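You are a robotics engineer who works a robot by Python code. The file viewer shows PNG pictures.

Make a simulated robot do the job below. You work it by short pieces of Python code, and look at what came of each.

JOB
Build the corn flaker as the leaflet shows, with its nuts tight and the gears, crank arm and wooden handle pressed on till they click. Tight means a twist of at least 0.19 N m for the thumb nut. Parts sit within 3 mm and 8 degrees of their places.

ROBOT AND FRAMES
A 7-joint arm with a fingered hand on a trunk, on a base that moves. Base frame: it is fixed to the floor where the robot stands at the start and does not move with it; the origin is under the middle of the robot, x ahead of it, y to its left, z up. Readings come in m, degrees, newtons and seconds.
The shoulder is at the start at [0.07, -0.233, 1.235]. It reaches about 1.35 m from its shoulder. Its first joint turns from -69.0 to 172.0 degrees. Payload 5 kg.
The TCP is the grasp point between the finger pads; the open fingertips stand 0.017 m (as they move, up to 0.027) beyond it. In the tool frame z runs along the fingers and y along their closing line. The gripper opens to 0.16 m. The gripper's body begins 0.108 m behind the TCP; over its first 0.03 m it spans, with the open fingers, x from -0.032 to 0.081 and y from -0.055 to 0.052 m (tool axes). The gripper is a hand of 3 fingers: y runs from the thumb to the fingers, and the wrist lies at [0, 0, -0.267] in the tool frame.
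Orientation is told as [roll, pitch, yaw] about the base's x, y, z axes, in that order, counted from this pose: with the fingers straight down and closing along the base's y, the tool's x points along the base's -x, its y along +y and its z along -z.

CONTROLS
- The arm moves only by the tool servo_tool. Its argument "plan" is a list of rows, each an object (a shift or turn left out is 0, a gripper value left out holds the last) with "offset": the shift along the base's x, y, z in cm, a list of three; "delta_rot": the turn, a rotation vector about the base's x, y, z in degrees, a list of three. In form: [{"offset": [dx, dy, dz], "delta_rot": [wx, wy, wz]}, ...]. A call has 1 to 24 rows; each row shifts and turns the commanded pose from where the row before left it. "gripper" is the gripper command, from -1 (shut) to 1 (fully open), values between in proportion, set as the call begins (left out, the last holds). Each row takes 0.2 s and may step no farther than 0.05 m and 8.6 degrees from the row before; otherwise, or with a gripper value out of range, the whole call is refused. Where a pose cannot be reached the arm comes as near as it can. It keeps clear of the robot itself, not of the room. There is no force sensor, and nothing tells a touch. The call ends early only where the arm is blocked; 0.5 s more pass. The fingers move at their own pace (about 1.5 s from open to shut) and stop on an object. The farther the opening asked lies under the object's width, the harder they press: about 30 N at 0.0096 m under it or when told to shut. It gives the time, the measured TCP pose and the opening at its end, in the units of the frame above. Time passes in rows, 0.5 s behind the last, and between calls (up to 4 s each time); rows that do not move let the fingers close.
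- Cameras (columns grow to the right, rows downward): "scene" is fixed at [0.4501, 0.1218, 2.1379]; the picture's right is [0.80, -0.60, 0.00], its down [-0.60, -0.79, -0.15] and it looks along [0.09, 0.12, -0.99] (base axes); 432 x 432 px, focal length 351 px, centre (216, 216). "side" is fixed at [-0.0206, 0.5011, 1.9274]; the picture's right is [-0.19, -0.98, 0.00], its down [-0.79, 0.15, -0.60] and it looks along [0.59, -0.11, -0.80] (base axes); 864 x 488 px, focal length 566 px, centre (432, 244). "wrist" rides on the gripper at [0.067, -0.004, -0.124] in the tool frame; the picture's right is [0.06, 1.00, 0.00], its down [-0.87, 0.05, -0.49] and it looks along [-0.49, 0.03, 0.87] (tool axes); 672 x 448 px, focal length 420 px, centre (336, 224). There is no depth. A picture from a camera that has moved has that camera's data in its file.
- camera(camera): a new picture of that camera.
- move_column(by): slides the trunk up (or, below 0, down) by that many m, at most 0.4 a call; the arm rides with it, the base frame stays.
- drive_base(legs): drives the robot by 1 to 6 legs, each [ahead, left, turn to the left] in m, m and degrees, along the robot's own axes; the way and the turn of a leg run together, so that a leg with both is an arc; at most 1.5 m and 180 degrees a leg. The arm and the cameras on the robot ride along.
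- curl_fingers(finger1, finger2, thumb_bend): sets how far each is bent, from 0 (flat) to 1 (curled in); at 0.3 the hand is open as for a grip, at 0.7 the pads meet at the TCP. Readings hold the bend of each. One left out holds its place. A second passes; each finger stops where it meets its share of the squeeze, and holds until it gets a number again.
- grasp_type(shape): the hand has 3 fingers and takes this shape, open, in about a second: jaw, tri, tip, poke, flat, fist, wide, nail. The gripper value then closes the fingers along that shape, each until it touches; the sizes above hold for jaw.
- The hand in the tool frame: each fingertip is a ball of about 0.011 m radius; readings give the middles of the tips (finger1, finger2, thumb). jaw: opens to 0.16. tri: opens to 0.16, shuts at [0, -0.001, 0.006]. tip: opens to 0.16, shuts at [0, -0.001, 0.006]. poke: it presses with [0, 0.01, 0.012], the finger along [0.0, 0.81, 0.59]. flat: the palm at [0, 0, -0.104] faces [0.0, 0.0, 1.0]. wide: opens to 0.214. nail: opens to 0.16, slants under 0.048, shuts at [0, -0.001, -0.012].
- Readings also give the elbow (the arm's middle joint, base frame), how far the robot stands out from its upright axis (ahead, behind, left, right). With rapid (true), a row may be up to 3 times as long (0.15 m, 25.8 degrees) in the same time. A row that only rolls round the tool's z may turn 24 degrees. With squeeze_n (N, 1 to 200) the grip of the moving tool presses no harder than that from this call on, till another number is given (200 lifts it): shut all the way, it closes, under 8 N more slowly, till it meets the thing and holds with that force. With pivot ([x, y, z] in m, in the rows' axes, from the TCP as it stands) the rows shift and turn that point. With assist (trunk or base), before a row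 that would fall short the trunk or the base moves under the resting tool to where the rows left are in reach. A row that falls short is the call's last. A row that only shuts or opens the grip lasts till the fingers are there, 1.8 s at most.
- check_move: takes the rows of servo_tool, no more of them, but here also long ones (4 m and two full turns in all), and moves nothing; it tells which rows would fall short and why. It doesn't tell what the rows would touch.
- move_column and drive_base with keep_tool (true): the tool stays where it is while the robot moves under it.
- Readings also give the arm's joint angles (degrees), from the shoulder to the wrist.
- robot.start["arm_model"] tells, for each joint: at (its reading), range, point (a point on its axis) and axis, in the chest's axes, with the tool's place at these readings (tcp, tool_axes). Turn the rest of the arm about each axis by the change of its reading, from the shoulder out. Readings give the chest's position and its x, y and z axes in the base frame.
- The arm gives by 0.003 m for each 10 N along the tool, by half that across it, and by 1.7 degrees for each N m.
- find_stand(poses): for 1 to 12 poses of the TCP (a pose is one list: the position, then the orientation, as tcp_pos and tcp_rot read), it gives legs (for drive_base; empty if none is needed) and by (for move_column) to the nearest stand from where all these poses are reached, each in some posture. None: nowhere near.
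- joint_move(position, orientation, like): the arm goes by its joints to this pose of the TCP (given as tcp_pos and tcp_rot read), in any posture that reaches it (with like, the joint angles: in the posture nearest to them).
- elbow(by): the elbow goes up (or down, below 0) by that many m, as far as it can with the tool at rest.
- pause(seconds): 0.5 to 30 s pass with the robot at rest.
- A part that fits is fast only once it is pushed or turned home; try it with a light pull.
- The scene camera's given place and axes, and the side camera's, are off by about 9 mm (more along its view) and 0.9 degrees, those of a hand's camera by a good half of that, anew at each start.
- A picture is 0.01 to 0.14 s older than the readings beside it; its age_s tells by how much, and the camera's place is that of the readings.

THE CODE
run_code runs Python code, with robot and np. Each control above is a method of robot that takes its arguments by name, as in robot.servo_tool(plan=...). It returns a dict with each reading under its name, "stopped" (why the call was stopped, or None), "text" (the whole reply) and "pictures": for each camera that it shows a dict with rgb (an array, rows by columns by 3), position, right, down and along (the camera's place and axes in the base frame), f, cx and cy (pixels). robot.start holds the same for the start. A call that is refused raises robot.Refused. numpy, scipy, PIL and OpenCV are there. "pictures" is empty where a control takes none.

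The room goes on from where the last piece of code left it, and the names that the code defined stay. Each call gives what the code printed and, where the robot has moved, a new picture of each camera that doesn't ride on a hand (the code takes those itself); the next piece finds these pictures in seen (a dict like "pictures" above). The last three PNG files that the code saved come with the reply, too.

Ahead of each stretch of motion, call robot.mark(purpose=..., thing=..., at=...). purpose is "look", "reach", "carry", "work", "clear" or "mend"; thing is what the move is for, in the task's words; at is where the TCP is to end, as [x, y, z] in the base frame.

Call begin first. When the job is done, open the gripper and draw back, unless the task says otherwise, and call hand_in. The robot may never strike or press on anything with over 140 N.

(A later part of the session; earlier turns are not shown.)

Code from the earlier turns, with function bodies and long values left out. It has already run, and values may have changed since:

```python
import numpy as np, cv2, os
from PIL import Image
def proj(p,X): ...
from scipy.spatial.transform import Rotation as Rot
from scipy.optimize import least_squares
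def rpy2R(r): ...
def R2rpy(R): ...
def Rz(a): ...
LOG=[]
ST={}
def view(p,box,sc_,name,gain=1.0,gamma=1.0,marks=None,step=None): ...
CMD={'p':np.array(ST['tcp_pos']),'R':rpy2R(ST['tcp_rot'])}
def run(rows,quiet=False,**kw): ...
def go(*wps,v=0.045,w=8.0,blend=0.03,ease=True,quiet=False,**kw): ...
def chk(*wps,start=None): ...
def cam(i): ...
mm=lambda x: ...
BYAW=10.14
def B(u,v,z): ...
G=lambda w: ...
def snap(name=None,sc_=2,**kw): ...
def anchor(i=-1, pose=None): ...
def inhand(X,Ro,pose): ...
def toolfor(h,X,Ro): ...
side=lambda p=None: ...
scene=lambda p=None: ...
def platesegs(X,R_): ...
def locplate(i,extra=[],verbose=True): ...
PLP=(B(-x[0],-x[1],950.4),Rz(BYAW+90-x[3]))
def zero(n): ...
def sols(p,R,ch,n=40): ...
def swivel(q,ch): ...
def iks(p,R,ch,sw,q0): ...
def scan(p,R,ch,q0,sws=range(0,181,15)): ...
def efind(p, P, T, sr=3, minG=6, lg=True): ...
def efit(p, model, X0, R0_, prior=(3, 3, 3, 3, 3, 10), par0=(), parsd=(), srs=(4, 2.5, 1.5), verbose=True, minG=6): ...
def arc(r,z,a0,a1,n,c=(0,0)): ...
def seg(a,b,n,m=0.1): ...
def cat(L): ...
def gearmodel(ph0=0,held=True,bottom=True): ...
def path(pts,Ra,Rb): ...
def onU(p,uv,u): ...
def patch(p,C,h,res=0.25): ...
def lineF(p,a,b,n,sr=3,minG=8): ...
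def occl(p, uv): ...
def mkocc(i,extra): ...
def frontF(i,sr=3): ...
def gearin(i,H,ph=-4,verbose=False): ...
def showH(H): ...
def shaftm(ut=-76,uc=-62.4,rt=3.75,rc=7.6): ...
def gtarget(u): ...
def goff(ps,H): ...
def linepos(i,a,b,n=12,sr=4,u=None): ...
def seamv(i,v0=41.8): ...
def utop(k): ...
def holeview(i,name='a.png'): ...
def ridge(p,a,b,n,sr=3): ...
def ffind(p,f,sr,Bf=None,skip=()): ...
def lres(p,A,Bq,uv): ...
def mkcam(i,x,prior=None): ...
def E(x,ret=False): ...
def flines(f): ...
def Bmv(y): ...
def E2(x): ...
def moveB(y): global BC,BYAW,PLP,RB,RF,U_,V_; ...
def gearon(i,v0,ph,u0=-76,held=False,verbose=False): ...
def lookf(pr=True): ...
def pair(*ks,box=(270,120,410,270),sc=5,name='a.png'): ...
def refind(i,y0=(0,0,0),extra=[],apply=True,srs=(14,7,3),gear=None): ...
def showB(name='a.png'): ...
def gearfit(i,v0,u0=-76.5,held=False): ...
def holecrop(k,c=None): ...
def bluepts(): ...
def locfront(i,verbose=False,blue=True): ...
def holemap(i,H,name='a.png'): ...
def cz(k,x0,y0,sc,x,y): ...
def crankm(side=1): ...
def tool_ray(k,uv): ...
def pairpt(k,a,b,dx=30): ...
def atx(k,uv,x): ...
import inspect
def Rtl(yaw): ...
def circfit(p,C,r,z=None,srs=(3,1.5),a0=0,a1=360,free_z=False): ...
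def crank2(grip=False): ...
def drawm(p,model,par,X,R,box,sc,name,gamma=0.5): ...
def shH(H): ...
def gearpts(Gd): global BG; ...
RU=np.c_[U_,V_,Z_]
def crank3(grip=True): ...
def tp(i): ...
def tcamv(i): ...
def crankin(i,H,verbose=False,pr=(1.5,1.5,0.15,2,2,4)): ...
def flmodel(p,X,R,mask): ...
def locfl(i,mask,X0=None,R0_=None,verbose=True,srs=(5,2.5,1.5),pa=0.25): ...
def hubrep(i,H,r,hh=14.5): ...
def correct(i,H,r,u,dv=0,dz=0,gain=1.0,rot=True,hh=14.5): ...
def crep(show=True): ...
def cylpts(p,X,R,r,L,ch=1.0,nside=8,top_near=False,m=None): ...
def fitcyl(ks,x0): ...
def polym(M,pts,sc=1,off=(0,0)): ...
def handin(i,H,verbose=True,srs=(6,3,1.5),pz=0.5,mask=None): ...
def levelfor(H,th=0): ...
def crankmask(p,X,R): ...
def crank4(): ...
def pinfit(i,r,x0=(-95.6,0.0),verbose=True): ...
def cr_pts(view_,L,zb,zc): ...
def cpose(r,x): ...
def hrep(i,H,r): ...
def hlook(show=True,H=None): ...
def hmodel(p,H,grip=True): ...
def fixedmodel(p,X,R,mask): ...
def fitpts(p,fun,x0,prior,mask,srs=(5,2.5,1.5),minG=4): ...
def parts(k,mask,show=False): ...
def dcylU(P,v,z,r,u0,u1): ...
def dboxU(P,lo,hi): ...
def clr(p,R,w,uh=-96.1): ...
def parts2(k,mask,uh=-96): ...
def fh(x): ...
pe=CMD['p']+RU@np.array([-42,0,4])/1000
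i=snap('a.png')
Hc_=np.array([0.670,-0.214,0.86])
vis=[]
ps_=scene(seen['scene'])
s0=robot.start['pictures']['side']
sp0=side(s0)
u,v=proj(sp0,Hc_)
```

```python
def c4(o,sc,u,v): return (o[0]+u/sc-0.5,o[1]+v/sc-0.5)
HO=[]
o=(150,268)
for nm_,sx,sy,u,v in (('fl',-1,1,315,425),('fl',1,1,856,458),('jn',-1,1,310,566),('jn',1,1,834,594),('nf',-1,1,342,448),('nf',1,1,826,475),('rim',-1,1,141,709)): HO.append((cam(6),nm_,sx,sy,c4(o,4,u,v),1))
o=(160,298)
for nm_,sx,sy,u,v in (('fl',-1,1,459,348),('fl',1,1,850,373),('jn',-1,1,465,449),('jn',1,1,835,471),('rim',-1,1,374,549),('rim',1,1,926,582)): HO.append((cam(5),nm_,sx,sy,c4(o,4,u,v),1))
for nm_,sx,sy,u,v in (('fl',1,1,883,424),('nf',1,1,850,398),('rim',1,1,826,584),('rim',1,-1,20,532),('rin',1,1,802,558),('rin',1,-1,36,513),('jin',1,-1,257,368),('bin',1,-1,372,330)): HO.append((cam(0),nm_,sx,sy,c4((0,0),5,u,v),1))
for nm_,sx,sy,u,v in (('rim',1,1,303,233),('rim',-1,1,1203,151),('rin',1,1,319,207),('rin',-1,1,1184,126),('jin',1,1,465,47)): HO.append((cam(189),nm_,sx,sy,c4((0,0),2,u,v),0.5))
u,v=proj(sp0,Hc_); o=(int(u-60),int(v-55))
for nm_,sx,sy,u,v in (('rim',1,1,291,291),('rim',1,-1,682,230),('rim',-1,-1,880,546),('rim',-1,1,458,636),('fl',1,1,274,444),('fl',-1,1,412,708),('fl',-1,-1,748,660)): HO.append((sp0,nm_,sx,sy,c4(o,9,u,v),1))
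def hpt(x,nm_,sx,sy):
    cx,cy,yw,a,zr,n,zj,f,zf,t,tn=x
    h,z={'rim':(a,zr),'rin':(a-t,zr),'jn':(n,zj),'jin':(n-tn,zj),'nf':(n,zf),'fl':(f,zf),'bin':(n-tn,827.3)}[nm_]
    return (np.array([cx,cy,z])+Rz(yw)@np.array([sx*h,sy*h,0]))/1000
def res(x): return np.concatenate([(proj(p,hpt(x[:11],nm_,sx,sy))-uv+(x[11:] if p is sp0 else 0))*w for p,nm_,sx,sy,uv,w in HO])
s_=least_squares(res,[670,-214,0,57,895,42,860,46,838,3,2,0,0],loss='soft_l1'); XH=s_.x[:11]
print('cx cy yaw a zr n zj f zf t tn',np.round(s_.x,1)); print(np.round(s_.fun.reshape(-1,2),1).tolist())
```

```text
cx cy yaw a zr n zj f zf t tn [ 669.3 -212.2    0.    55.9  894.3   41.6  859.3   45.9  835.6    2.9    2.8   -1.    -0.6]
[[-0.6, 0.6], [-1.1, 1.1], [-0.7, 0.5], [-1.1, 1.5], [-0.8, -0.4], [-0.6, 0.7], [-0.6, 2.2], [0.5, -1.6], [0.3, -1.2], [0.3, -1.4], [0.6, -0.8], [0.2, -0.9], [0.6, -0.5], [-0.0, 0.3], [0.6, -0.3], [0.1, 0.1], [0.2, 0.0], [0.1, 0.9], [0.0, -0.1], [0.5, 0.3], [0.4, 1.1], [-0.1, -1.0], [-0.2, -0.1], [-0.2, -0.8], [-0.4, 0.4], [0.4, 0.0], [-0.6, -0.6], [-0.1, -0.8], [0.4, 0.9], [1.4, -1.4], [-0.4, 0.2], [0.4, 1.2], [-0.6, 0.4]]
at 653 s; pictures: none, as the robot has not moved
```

```python
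RgH=rpy2R([0,0,-90]); preP=np.array([0.6693,-0.2122,0.927])
p0,Ra=CMD['p'].copy(),CMD['R'].copy()
pts=[(p0+RU@np.array([-14,0,22])/1000,0.0),(np.array([0.61,0.35,0.95]),.18),(np.array([0.645,0.08,0.99]),.68),(np.array([0.668,-0.17,0.965]),1.0),(preP,1.0)]
wps=path(pts,Ra,RgH)
for p_,R_ in wps:
    wr=p_+R_@np.array([0,0,-0.267]); t1=p_+R_@np.array([0,0.08,0.005]); t2=p_+R_@np.array([0,-0.08,0.005])
    print(mm(p_),'wrist',mm(wr),'tips',mm(t1),mm(t2))
chk(*wps)
RgF=rpy2R([0,0,-90+BYAW])
chk((preP-[0,0,0.047],RgH),(np.array([0.68,-0.15,1.0]),RgH),(np.array([0.72,0.3,1.07]),RgF),(B(0,0,1050),RgF),(B(0,0,995),RgF),start=(preP,RgH)) if False else None
```

```text
[605.9 469.9 890.9] wrist [338.9 467.3 892.8] tips [611.7 389.9 890.6] [610.1 549.9 891.1]
[610. 350. 950.] wrist [ 356.3  297.5 1014.7] tips [634.3 274.8 963.6] [595.2 427.1 934. ]
[645.  80. 990.] wrist [ 531.     3.1 1218.9] tips [ 715.7   47.1 1008.3] [578.5 115.8 963.1]
[ 668. -170.  965.] wrist [ 668. -170. 1232.] tips [ 748. -170.  960.] [ 588. -170.  960.]
[ 669.3 -212.2  927. ] wrist [ 669.3 -212.2 1194. ] tips [ 749.3 -212.2  922. ] [ 589.3 -212.2  922. ]
every row is in reach
fingertips at the last pose, as now bent (base frame): [[0.702, -0.198, 0.92], [0.701, -0.228, 0.92], [0.637, -0.213, 0.921]]
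at 653 s; pictures: scene, side
```

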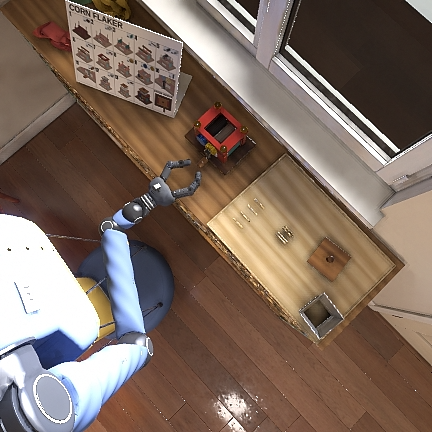

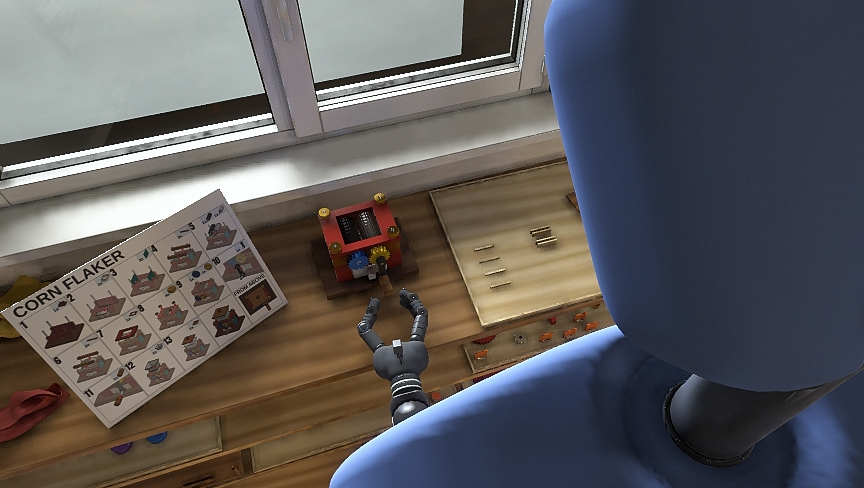

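```python
robot.mark(purpose='reach',thing='hopper',at=[0.669,-0.212,0.880])
go(*wps,v=0.045,w=8.0,blend=0.03,gripper=G(0.138))
i=snap('a.png'); iP0=i; print(ST['fingertips'],ST['elbow'])
```

```text
t 657.6 tcp [ 0.6683 -0.2128  0.9265] [0.0, 0.0, -89.9] err mm [-1.  -0.6 -0.5] deg [ 0.  -0.   0.1] w 0.1384 q [60.3, 67.2, -77.2, 94.9, -76.1, -12.7, 114.9]
snap 320 pose [ 668.9 -212.4  926. ] [ -0.01   0.06 -89.86] vs cmd [-0.4 -0.2 -1. ] [0.06 0.01 0.14]
[[0.0149, 0.0789, 0.0072], [-0.0151, 0.0802, 0.0054], [-0.0005, -0.0814, 0.0055]] [0.2947, -0.3835, 1.4002]
at 658 s; pictures: scene, side, a.png
```

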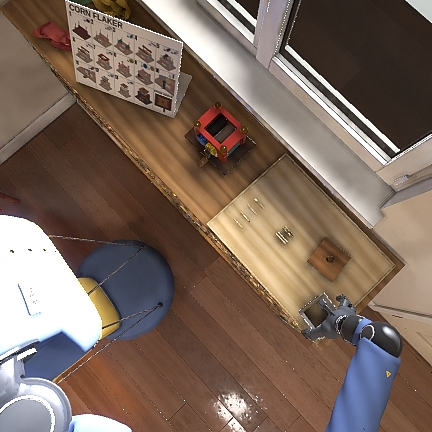

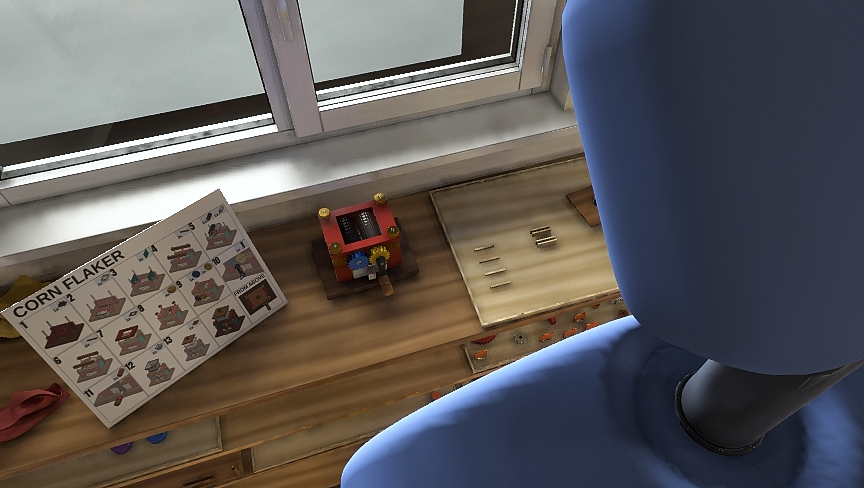

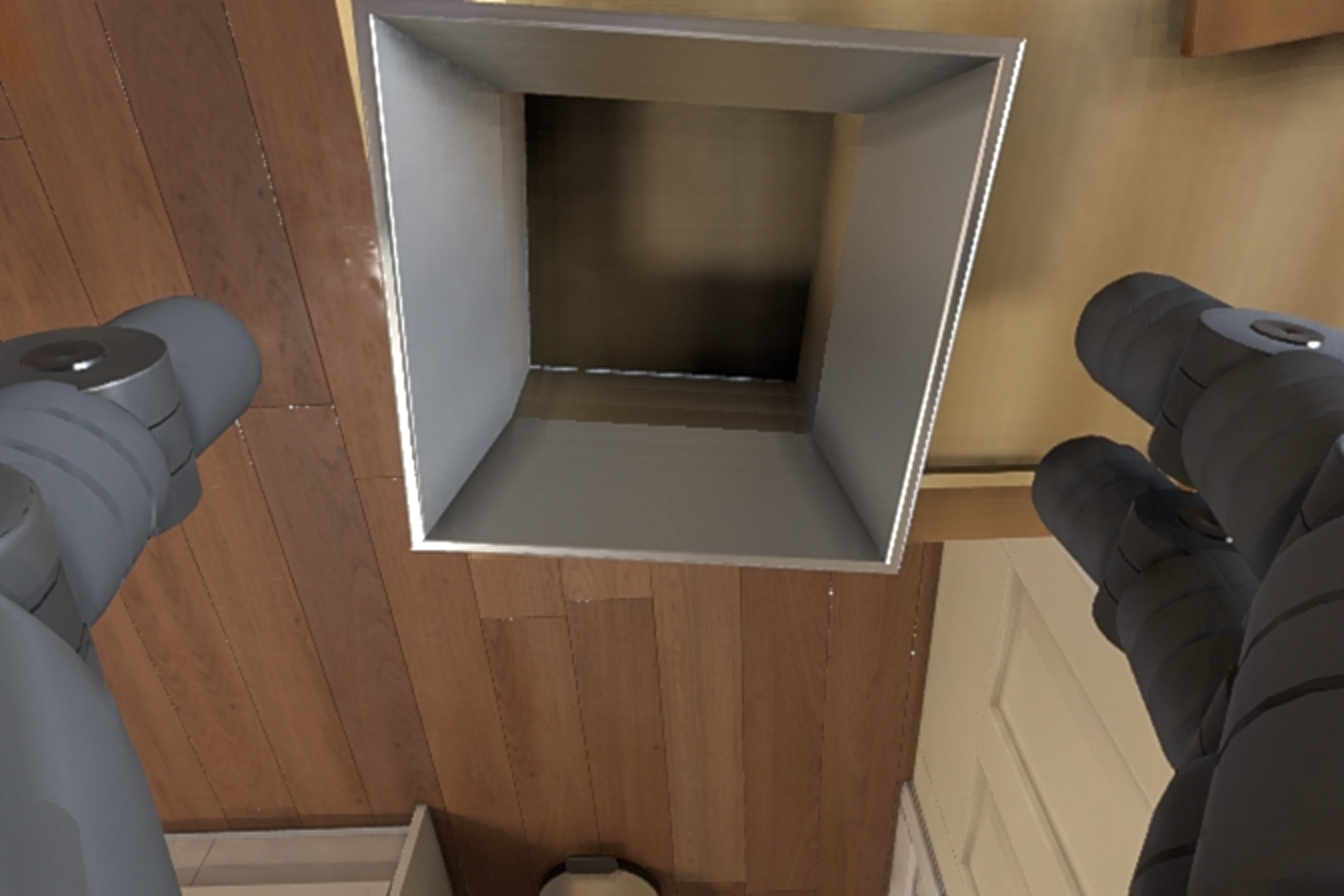

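```python
# hopper frame: origin bottom centre, x toward the camera side, y toward the fingers, z DOWN (like the tool)
def sq(h,z,sides,n=8,m=0.12):
    S=[]
    for s in sides:
        a,b={'near':((h,-h),(h,h)),'far':((-h,-h),(-h,h)),'L':((-h,-h),(h,-h)),'R':((-h,h),(h,h))}[s]
        S.append(seg(np.array([*a,-z],float),np.array([*b,-z],float),n,m))
    return S
def hopm(near=True):
    def m(a,zr,t,ni,zj):
        S=sq(a,zr,(['near'] if near else [])+['far','L','R'])+sq(ni,zj,['near','far','L','R'])+sq(ni,0,['far','L','R'])
        return cat(S)
    return m
HP=(55.9,67.0,2.9,38.8,32.0)
XHo=np.array([0.6693,-0.2122,0.8273])
fh=efit(cam(iP0),hopm(),XHo,RgH,prior=(3,3,0.3,0.1,0.1,2),par0=HP,parsd=(1,1,.5,1,1),srs=(5,2.5,1.5))
print(mm(fh[0]),R2rpy(fh[1]))
view(cam(iP0),(160,0,540,300),4,'a.png',gamma=0.7,marks=fh[2]);
```

```text
efit corr [ 0.    0.93 -0.01 -0.09  0.02 -0.37] par [56.31 66.79  2.9  38.6  32.75] n 79 in 67 med 0.19
[ 670.2 -212.2  827.3] [  0.0857   0.0165 -89.6306]
at 658 s; pictures: a.png
```

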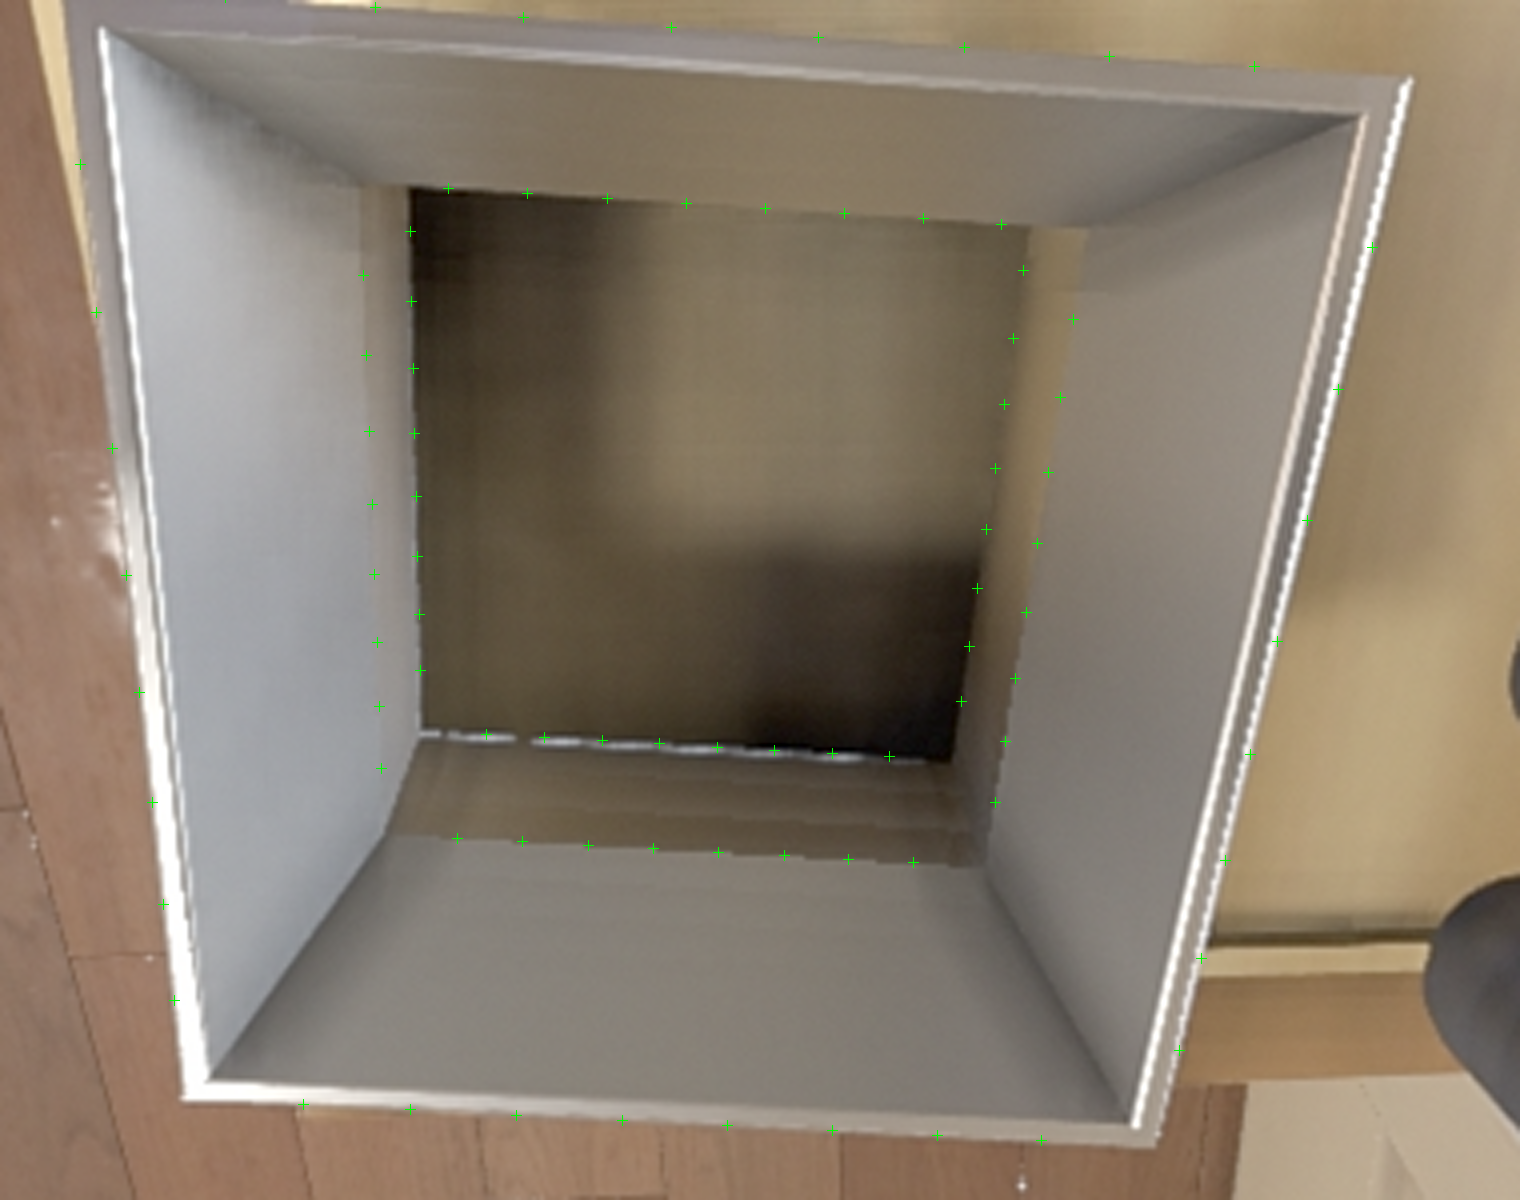

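```python
HP=tuple(fh[3]); anchor(iP0)
RgH=rpy2R([0,0,-89.7]); tg=np.array([0.6705,-0.2122,0.880])
go((tg,RgH),v=0.02,gripper=G(0.128))
run(zero(1),gripper=G(0.112),quiet=True)
run(zero(4),gripper=G(0.090),squeeze_n=18)
i=snap('a.png'); iP1=i; print(ST['fingertips'],ST['grip_width'])
```

```text
t 658.7 tcp [ 0.6709 -0.2133  0.8786] [-0.3, 0.1, -89.5] err mm [ 0.4 -1.1 -1.4] deg [0.1 0.3 0.2] w 0.1278 q [57.4, 65.3, -77.8, 91.5, -72.5, -13.7, 112.2]
t 661.5 tcp [ 0.6711 -0.2137  0.8785] [-0.2, 0.1, -89.5] err mm [ 0.6 -1.5 -1.5] deg [0.1 0.2 0.2] w 0.0991 q [57.3, 65.4, -77.8, 91.5, -72.3, -13.7, 112.2]
snap 321 pose [ 671.5 -212.8  878.8] [ -0.12   0.07 -89.47] vs cmd [ 1.  -0.6 -1.2] [0.07 0.12 0.23]
[[0.0147, 0.0603, 0.0074], [-0.0155, 0.0597, 0.007], [0.0004, -0.0573, 0.0051]] 0.0991
at 662 s; pictures: scene, side, a.png
```

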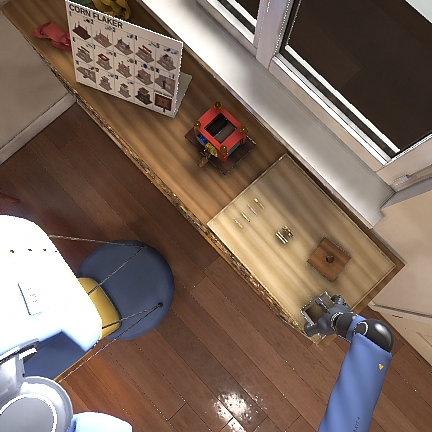

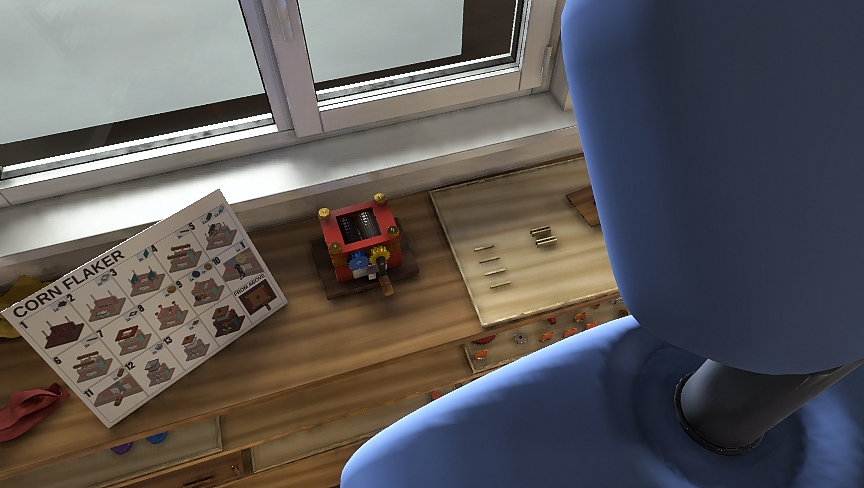

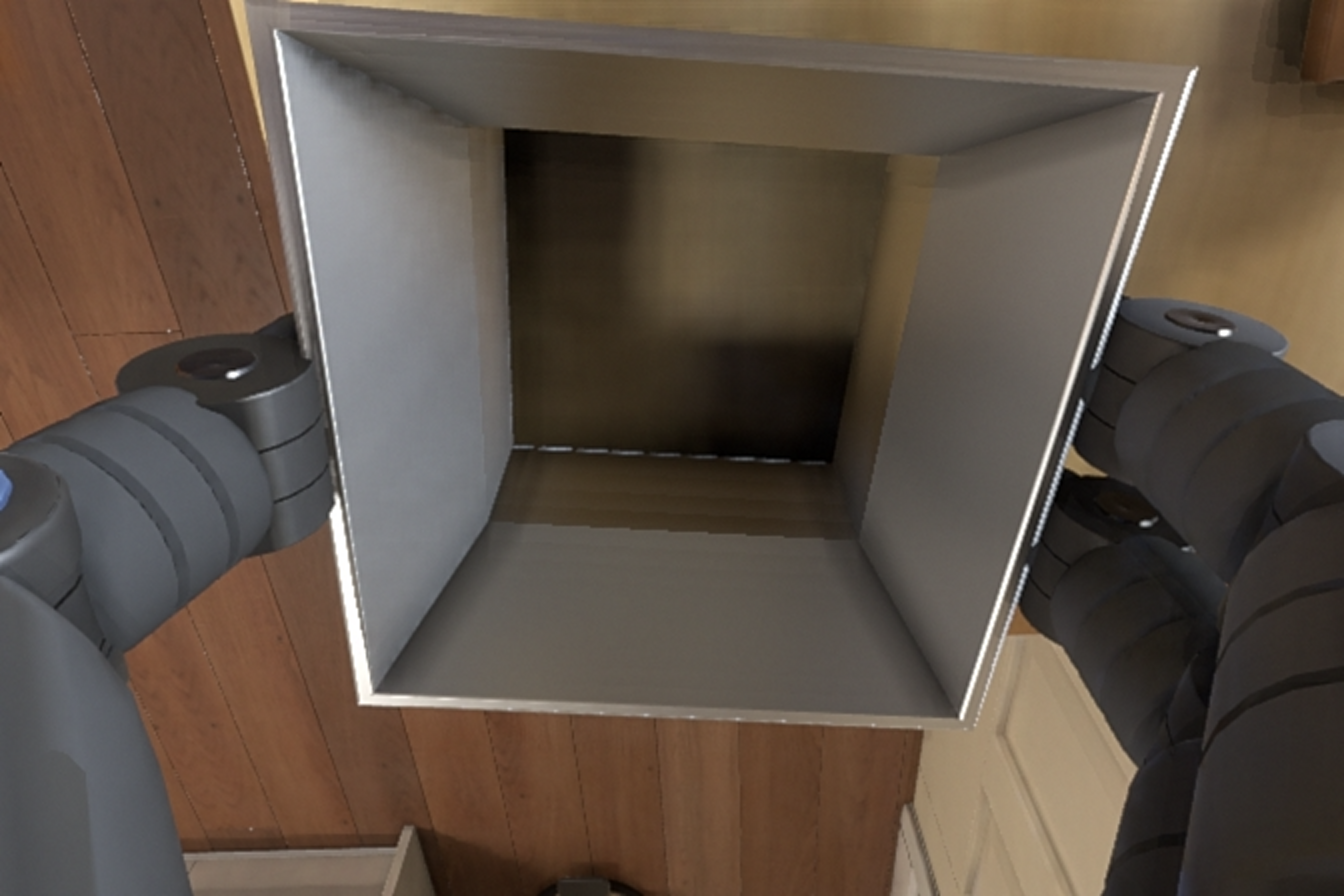

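```python
def hopin(i,H,verbose=True,pr=(3,3,2,2,2,2),srs=(5,2.5,1.5)):
    m=hopm(); r=efit(tcamv(i),lambda:m(*HP),H[0],H[1],prior=pr,srs=srs,verbose=verbose)
    pt_,Rt_=tp(i)
    if verbose: print('hopper in hand',mm(r[0]),np.round(Rot.from_matrix(r[1]).as_rotvec(degrees=True),2))
    return (r[0],r[1]),pt_+r[2]@Rt_.T
H0_=inhand(fh[0],fh[1],tp(iP1)); print(mm(H0_[0]),np.round(Rot.from_matrix(H0_[1]).as_rotvec(degrees=True),2))
HPH,W_=hopin(iP1,H0_,srs=(8,4,2,1.5))
view(cam(iP1),(110,0,610,380),3,'a.png',gamma=0.7,marks=W_)
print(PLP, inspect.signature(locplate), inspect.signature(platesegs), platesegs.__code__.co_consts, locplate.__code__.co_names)
RoF=rpy2R([0,0,-90+BYAW])
pF,RF_=toolfor(HPH,B(0,0,980),RoF); print(mm(pF),R2rpy(RF_))
p0=CMD['p'].copy()
wps=[(p0+[0,0,0.06],RgH),(np.array([0.685,-0.10,1.02]),RgH),(np.array([0.745,0.30,1.075]),RF_),(pF+[0,-0.01,0.028],RF_),(pF,RF_)]
chk(*wps)
```

```text
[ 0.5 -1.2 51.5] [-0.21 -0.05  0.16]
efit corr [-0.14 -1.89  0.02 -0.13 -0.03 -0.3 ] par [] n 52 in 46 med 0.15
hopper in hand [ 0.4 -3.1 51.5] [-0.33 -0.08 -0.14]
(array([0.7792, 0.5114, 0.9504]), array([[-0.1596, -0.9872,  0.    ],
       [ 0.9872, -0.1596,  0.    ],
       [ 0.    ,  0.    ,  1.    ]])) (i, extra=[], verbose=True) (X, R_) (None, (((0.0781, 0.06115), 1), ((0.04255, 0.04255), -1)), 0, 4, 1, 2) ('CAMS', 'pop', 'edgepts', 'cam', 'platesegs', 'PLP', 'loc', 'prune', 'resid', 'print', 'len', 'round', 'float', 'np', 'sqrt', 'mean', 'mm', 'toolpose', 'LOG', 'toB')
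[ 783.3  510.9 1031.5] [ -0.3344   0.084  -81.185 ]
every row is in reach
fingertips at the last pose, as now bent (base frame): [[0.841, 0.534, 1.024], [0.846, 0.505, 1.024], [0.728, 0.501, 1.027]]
at 662 s; pictures: scene, side, a.png
```

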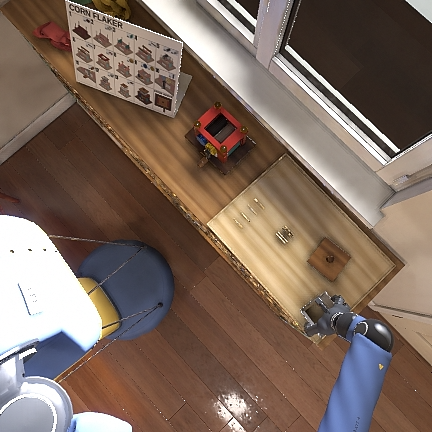

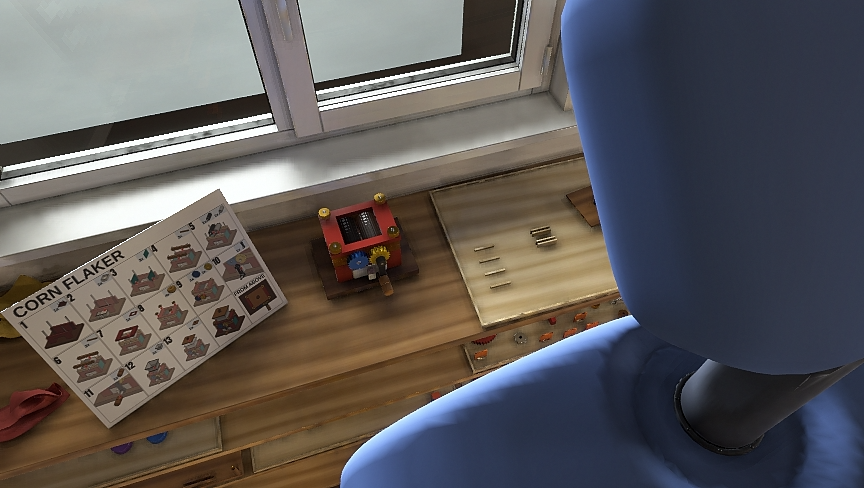

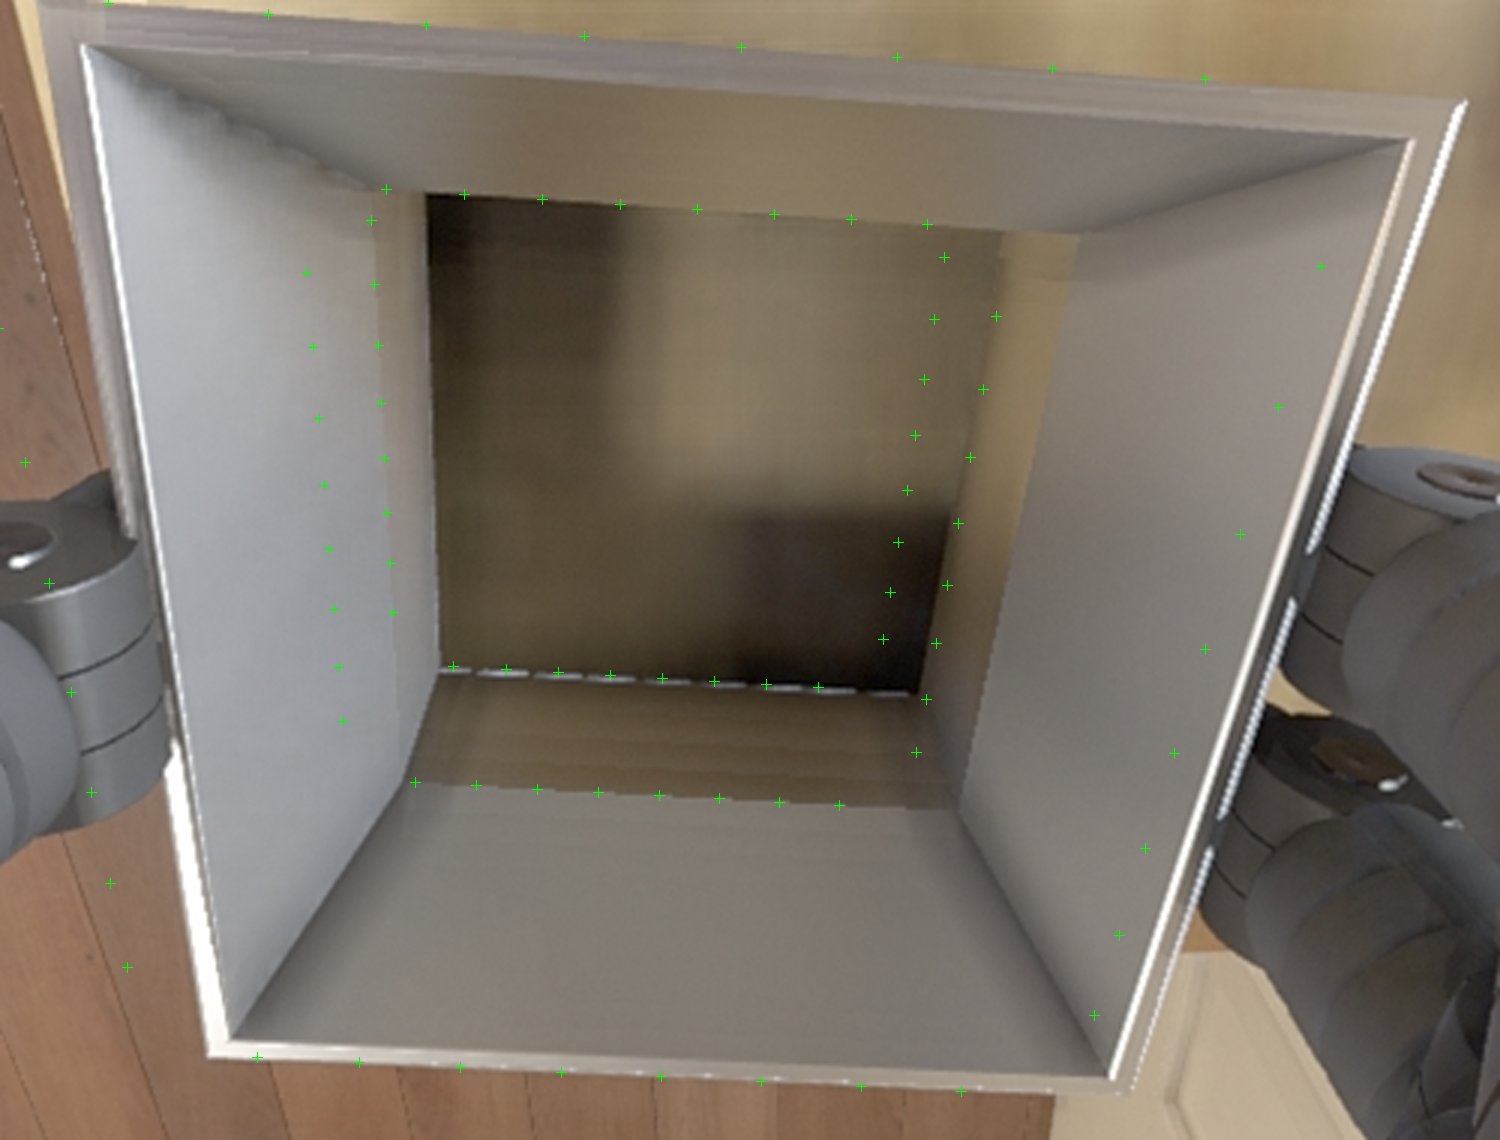

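```python
HPH,W_=hopin(iP1,(HPH[0]+[0,0.0075,0],H0_[1]),srs=(6,3,2,1.5))
view(cam(iP1),(110,0,610,380),3,'a.png',gamma=0.7,marks=W_);
```

```text
efit corr [-0.08 -0.19  0.1   0.32 -0.07 -0.15] par [] n 81 in 75 med 0.16
hopper in hand [ 0.3  4.2 51.6] [ 0.11 -0.12  0.01]
at 662 s; pictures: a.png
```

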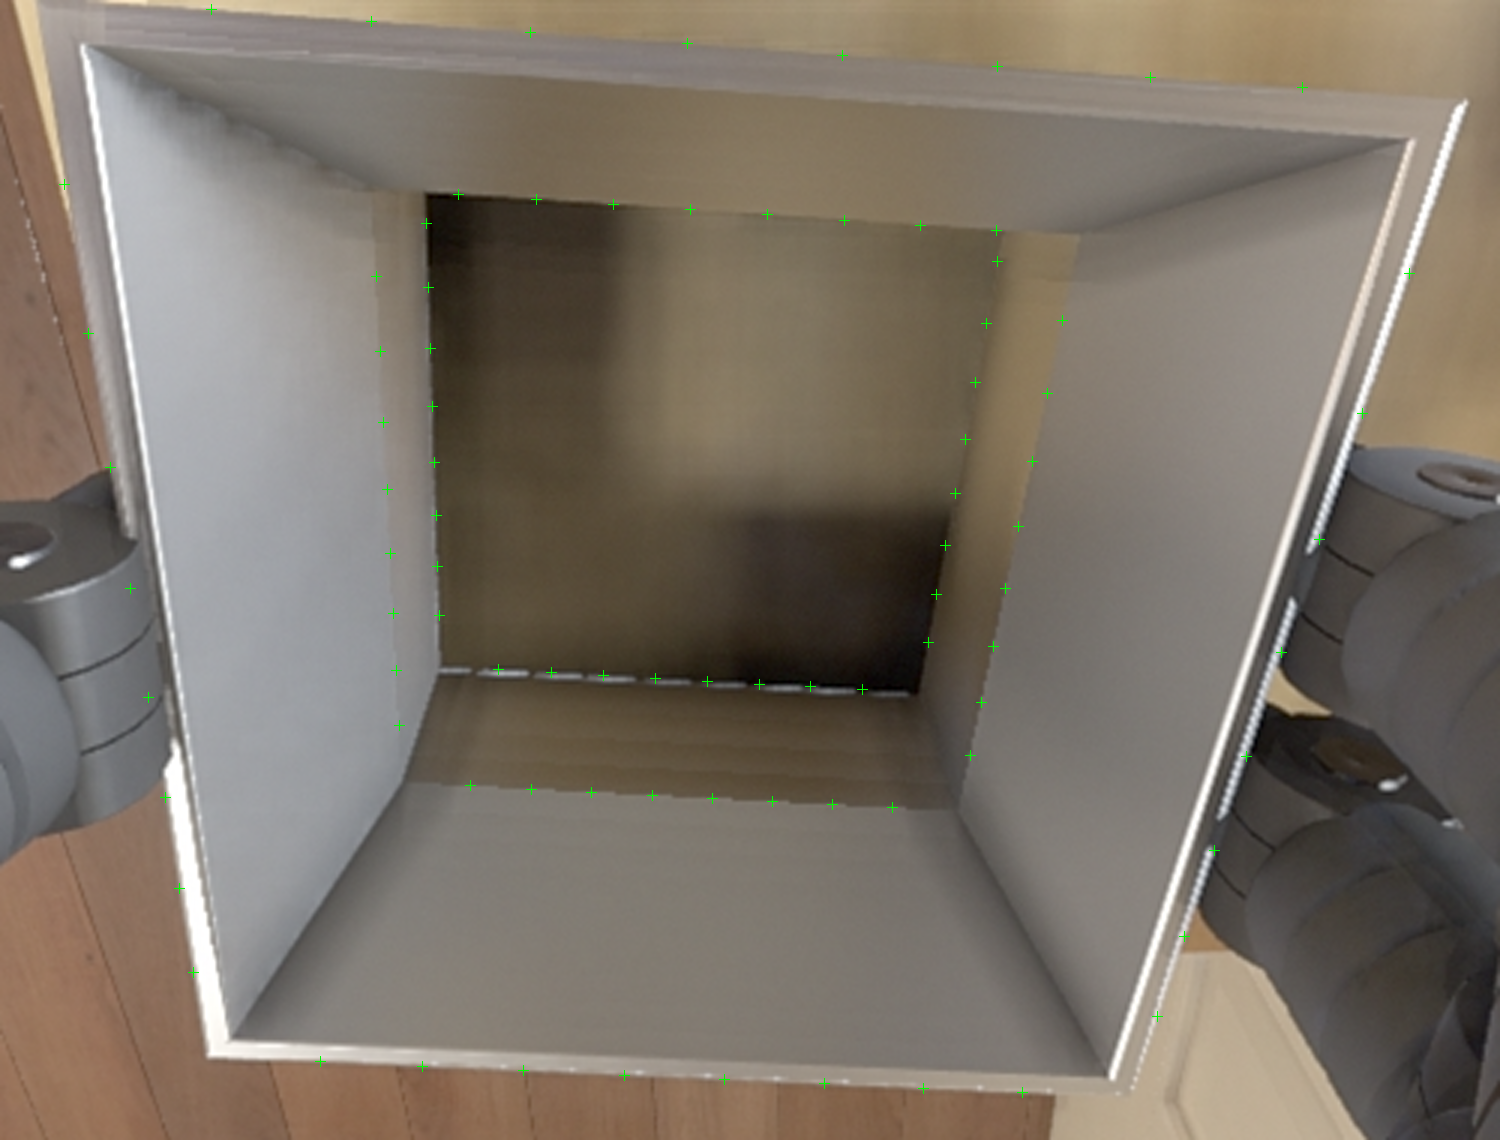

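```python
pF,RF_=toolfor(HPH,B(0,0,982),RoF); print(mm(pF),R2rpy(RF_))
p0=CMD['p'].copy()
wps=[(p0+[0,0,0.06],RgH),(np.array([0.685,-0.10,1.02]),RgH),(np.array([0.745,0.30,1.075]),RF_),(pF+[0,-0.01,0.028],RF_),(pF,RF_)]
robot.mark(purpose='carry',thing='hopper',at=[float(x) for x in pF-[0,0,0.038]])
go(*wps,v=0.04,w=6,blend=0.03)
i=snap('a.png'); iP2=i; print(ST['fingertips'],ST['grip_width'])
```

```text
[ 775.7  509.7 1033.6] [  0.1116   0.1217 -81.035 ]
t 666.4 tcp [0.7785 0.5098 1.035 ] [-0.1, 0.1, -80.9] err mm [2.8 0.1 1.4] deg [-0.05  0.21  0.14] w 0.099 q [93.2, 2.9, -109.4, 81.2, -71.3, 5.8, 159.7]
snap 322 pose [ 778.5  508.4 1035.8] [ -0.12   0.16 -80.87] vs cmd [ 2.9 -1.3  2.2] [-0.    0.24  0.17]
[[0.0147, 0.0603, 0.0074], [-0.0155, 0.0597, 0.007], [0.0004, -0.0573, 0.0051]] 0.099
at 666 s; pictures: scene, side, a.png
```

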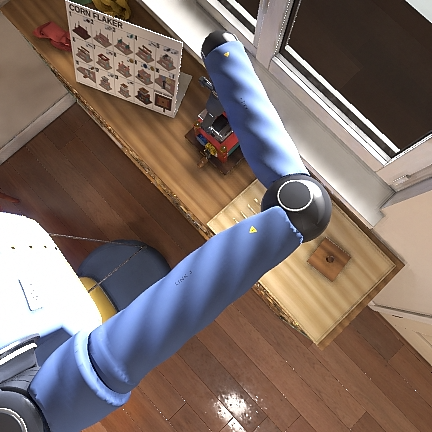

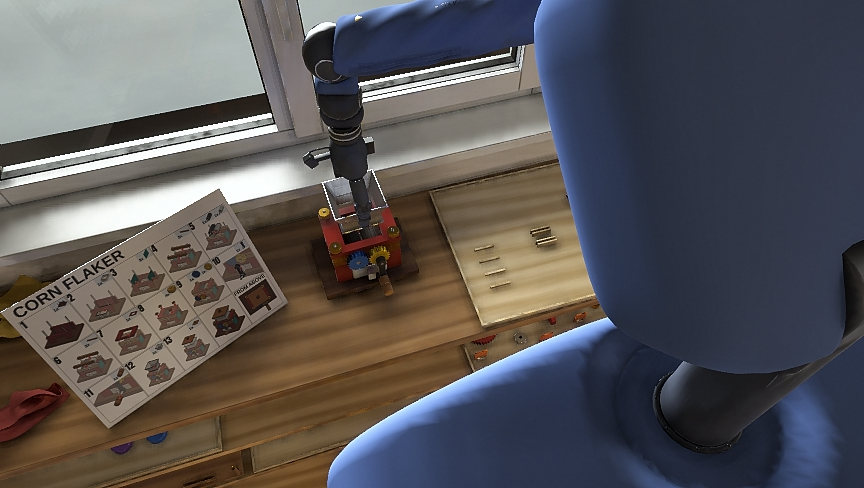

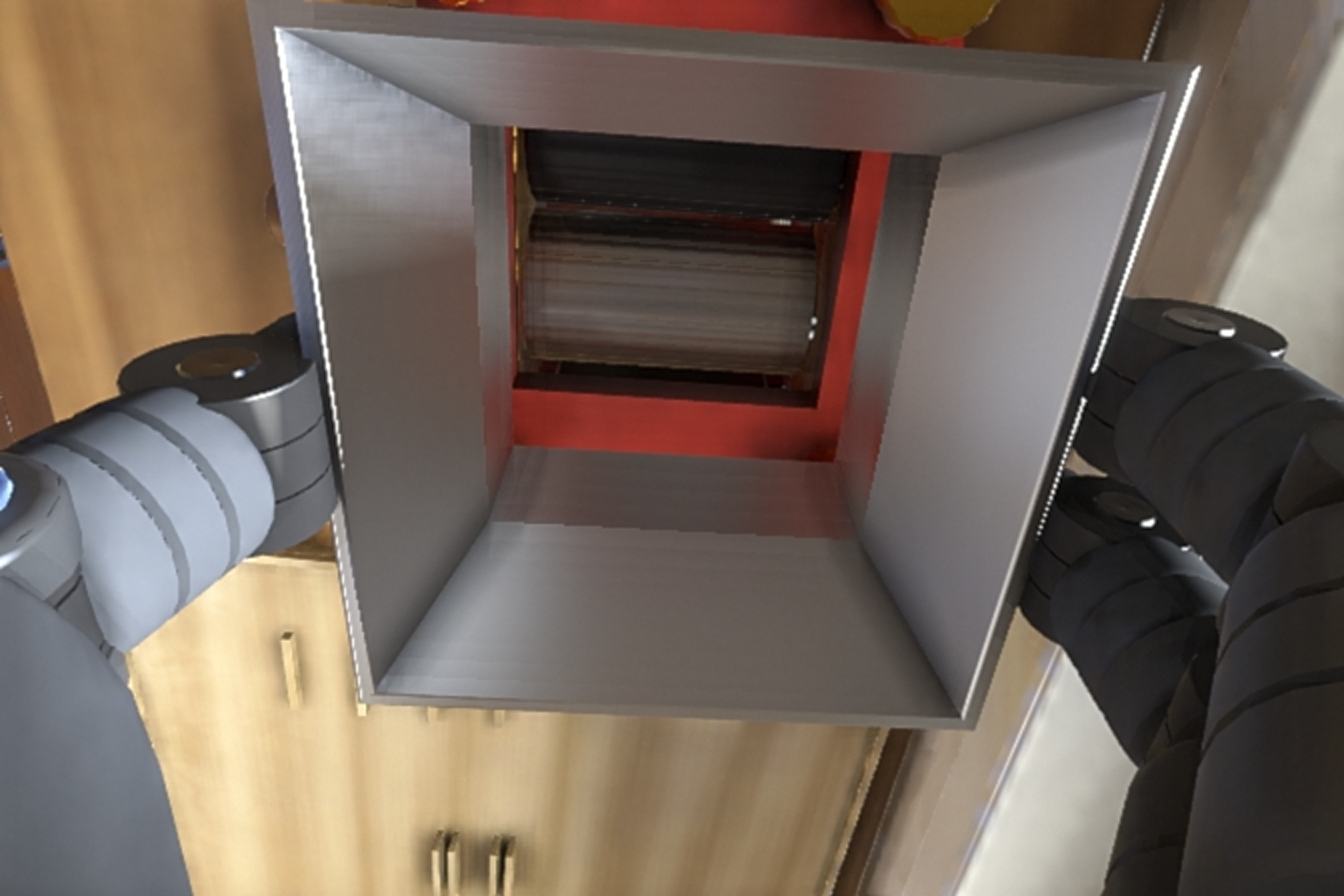

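```python
def vismask(i,H):
    """255 where the hopper hides the view"""
    p=tcamv(i); M=np.zeros((448,672),np.uint8); a,zr,t,ni,zj=HP
    def q(h,z): return proj(p,H[0]+(np.array([[h,h,-z],[h,-h,-z],[-h,-h,-z],[-h,h,-z]])/1000)@H[1].T)
    cv2.fillPoly(M,[np.round(q(a+0.8,zr)*16).astype(np.int32)],255,shift=4)
    A=np.zeros_like(M);Bq=np.zeros_like(M)
    cv2.fillPoly(A,[np.round(q(ni-0.9,0)*16).astype(np.int32)],255,shift=4); cv2.fillPoly(Bq,[np.round(q(ni-0.9,zj)*16).astype(np.int32)],255,shift=4)
    M[(A>0)&(Bq>0)]=0; M[140:,:170]=255; M[140:,500:]=255
    return M
RW=rpy2R([0,0,-90+BYAW])
def winfit(i,H,zsd=0.7,show=True,x0=(0,0,0,0)):
    p=cam(i); M=vismask(i,H)
    P,T=cat(sq(42.55,0,['far','L','R'],16,0.05)+[arc(12.4,-14.5,100,260,14,(64.4,s*50.1)) for s in (1,-1)]+sq(61.15,0,['R','L'],30,-0.1))
    def f(x):
        R=RW@Rz(x[3]); return PLP[0]+RW@np.array(x[:3])/1000+(P/1000)@R.T,T@R.T
    x,W,m,n=fitpts(p,f,x0,[5,5,zsd,1.5],M,srs=(7,3,1.5),minG=5)
    Xw=PLP[0]+RW@x[:3]/1000; Rw=RW@Rz(x[3])
    pt_,Rt_=tp(i); Xh=pt_+Rt_@H[0]; Rh_=Rt_@H[1]
    d=Rw.T@(Xh-Xw)*1000; w=Rot.from_matrix(Rw.T@Rh_).as_rotvec(degrees=True)
    print('window',np.round(x,2),'med %.2f n %d'%(m,n),'| hopper bottom rel. window (x=+v,y=+u,z down)',np.round(d,2),'rot',np.round(w,2))
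    return (Xw,Rw),d,w,W
HP2,W1=hopin(iP2,HPH)
for zsd in (0.2,0.7,3): (Xw,Rw),d,w,W2=winfit(iP2,HP2,zsd)
(Xw,Rw),d,w,W2=winfit(iP2,HP2,0.7)
view(cam(iP2),(200,0,520,280),5,'a.png',gamma=0.7,marks=np.vstack([W1,W2]));
```

```text
efit corr [ 0.01  0.25  0.01 -0.15 -0.19  0.03] par [] n 82 in 75 med 0.13
hopper in hand [ 0.3  4.5 51.7] [-0.04 -0.31  0.03]
window [-1.02  1.16  1.44  0.39] med 0.11 n 36 | hopper bottom rel. window (x=+v,y=+u,z down) [ -1.3    2.11 -35.18] rot [ 0.08 -0.15 -0.54]
window [-2.1   1.7   3.81  0.26] med 0.10 n 36 | hopper bottom rel. window (x=+v,y=+u,z down) [ -0.22   1.56 -37.56] rot [ 0.08 -0.15 -0.4 ]
window [-2.24  1.77  4.12  0.23] med 0.12 n 38 | hopper bottom rel. window (x=+v,y=+u,z down) [ -0.08   1.49 -37.87] rot [ 0.08 -0.15 -0.38]
window [-2.1   1.7   3.81  0.26] med 0.10 n 36 | hopper bottom rel. window (x=+v,y=+u,z down) [ -0.22   1.56 -37.56] rot [ 0.08 -0.15 -0.4 ]
at 666 s; pictures: a.png
```

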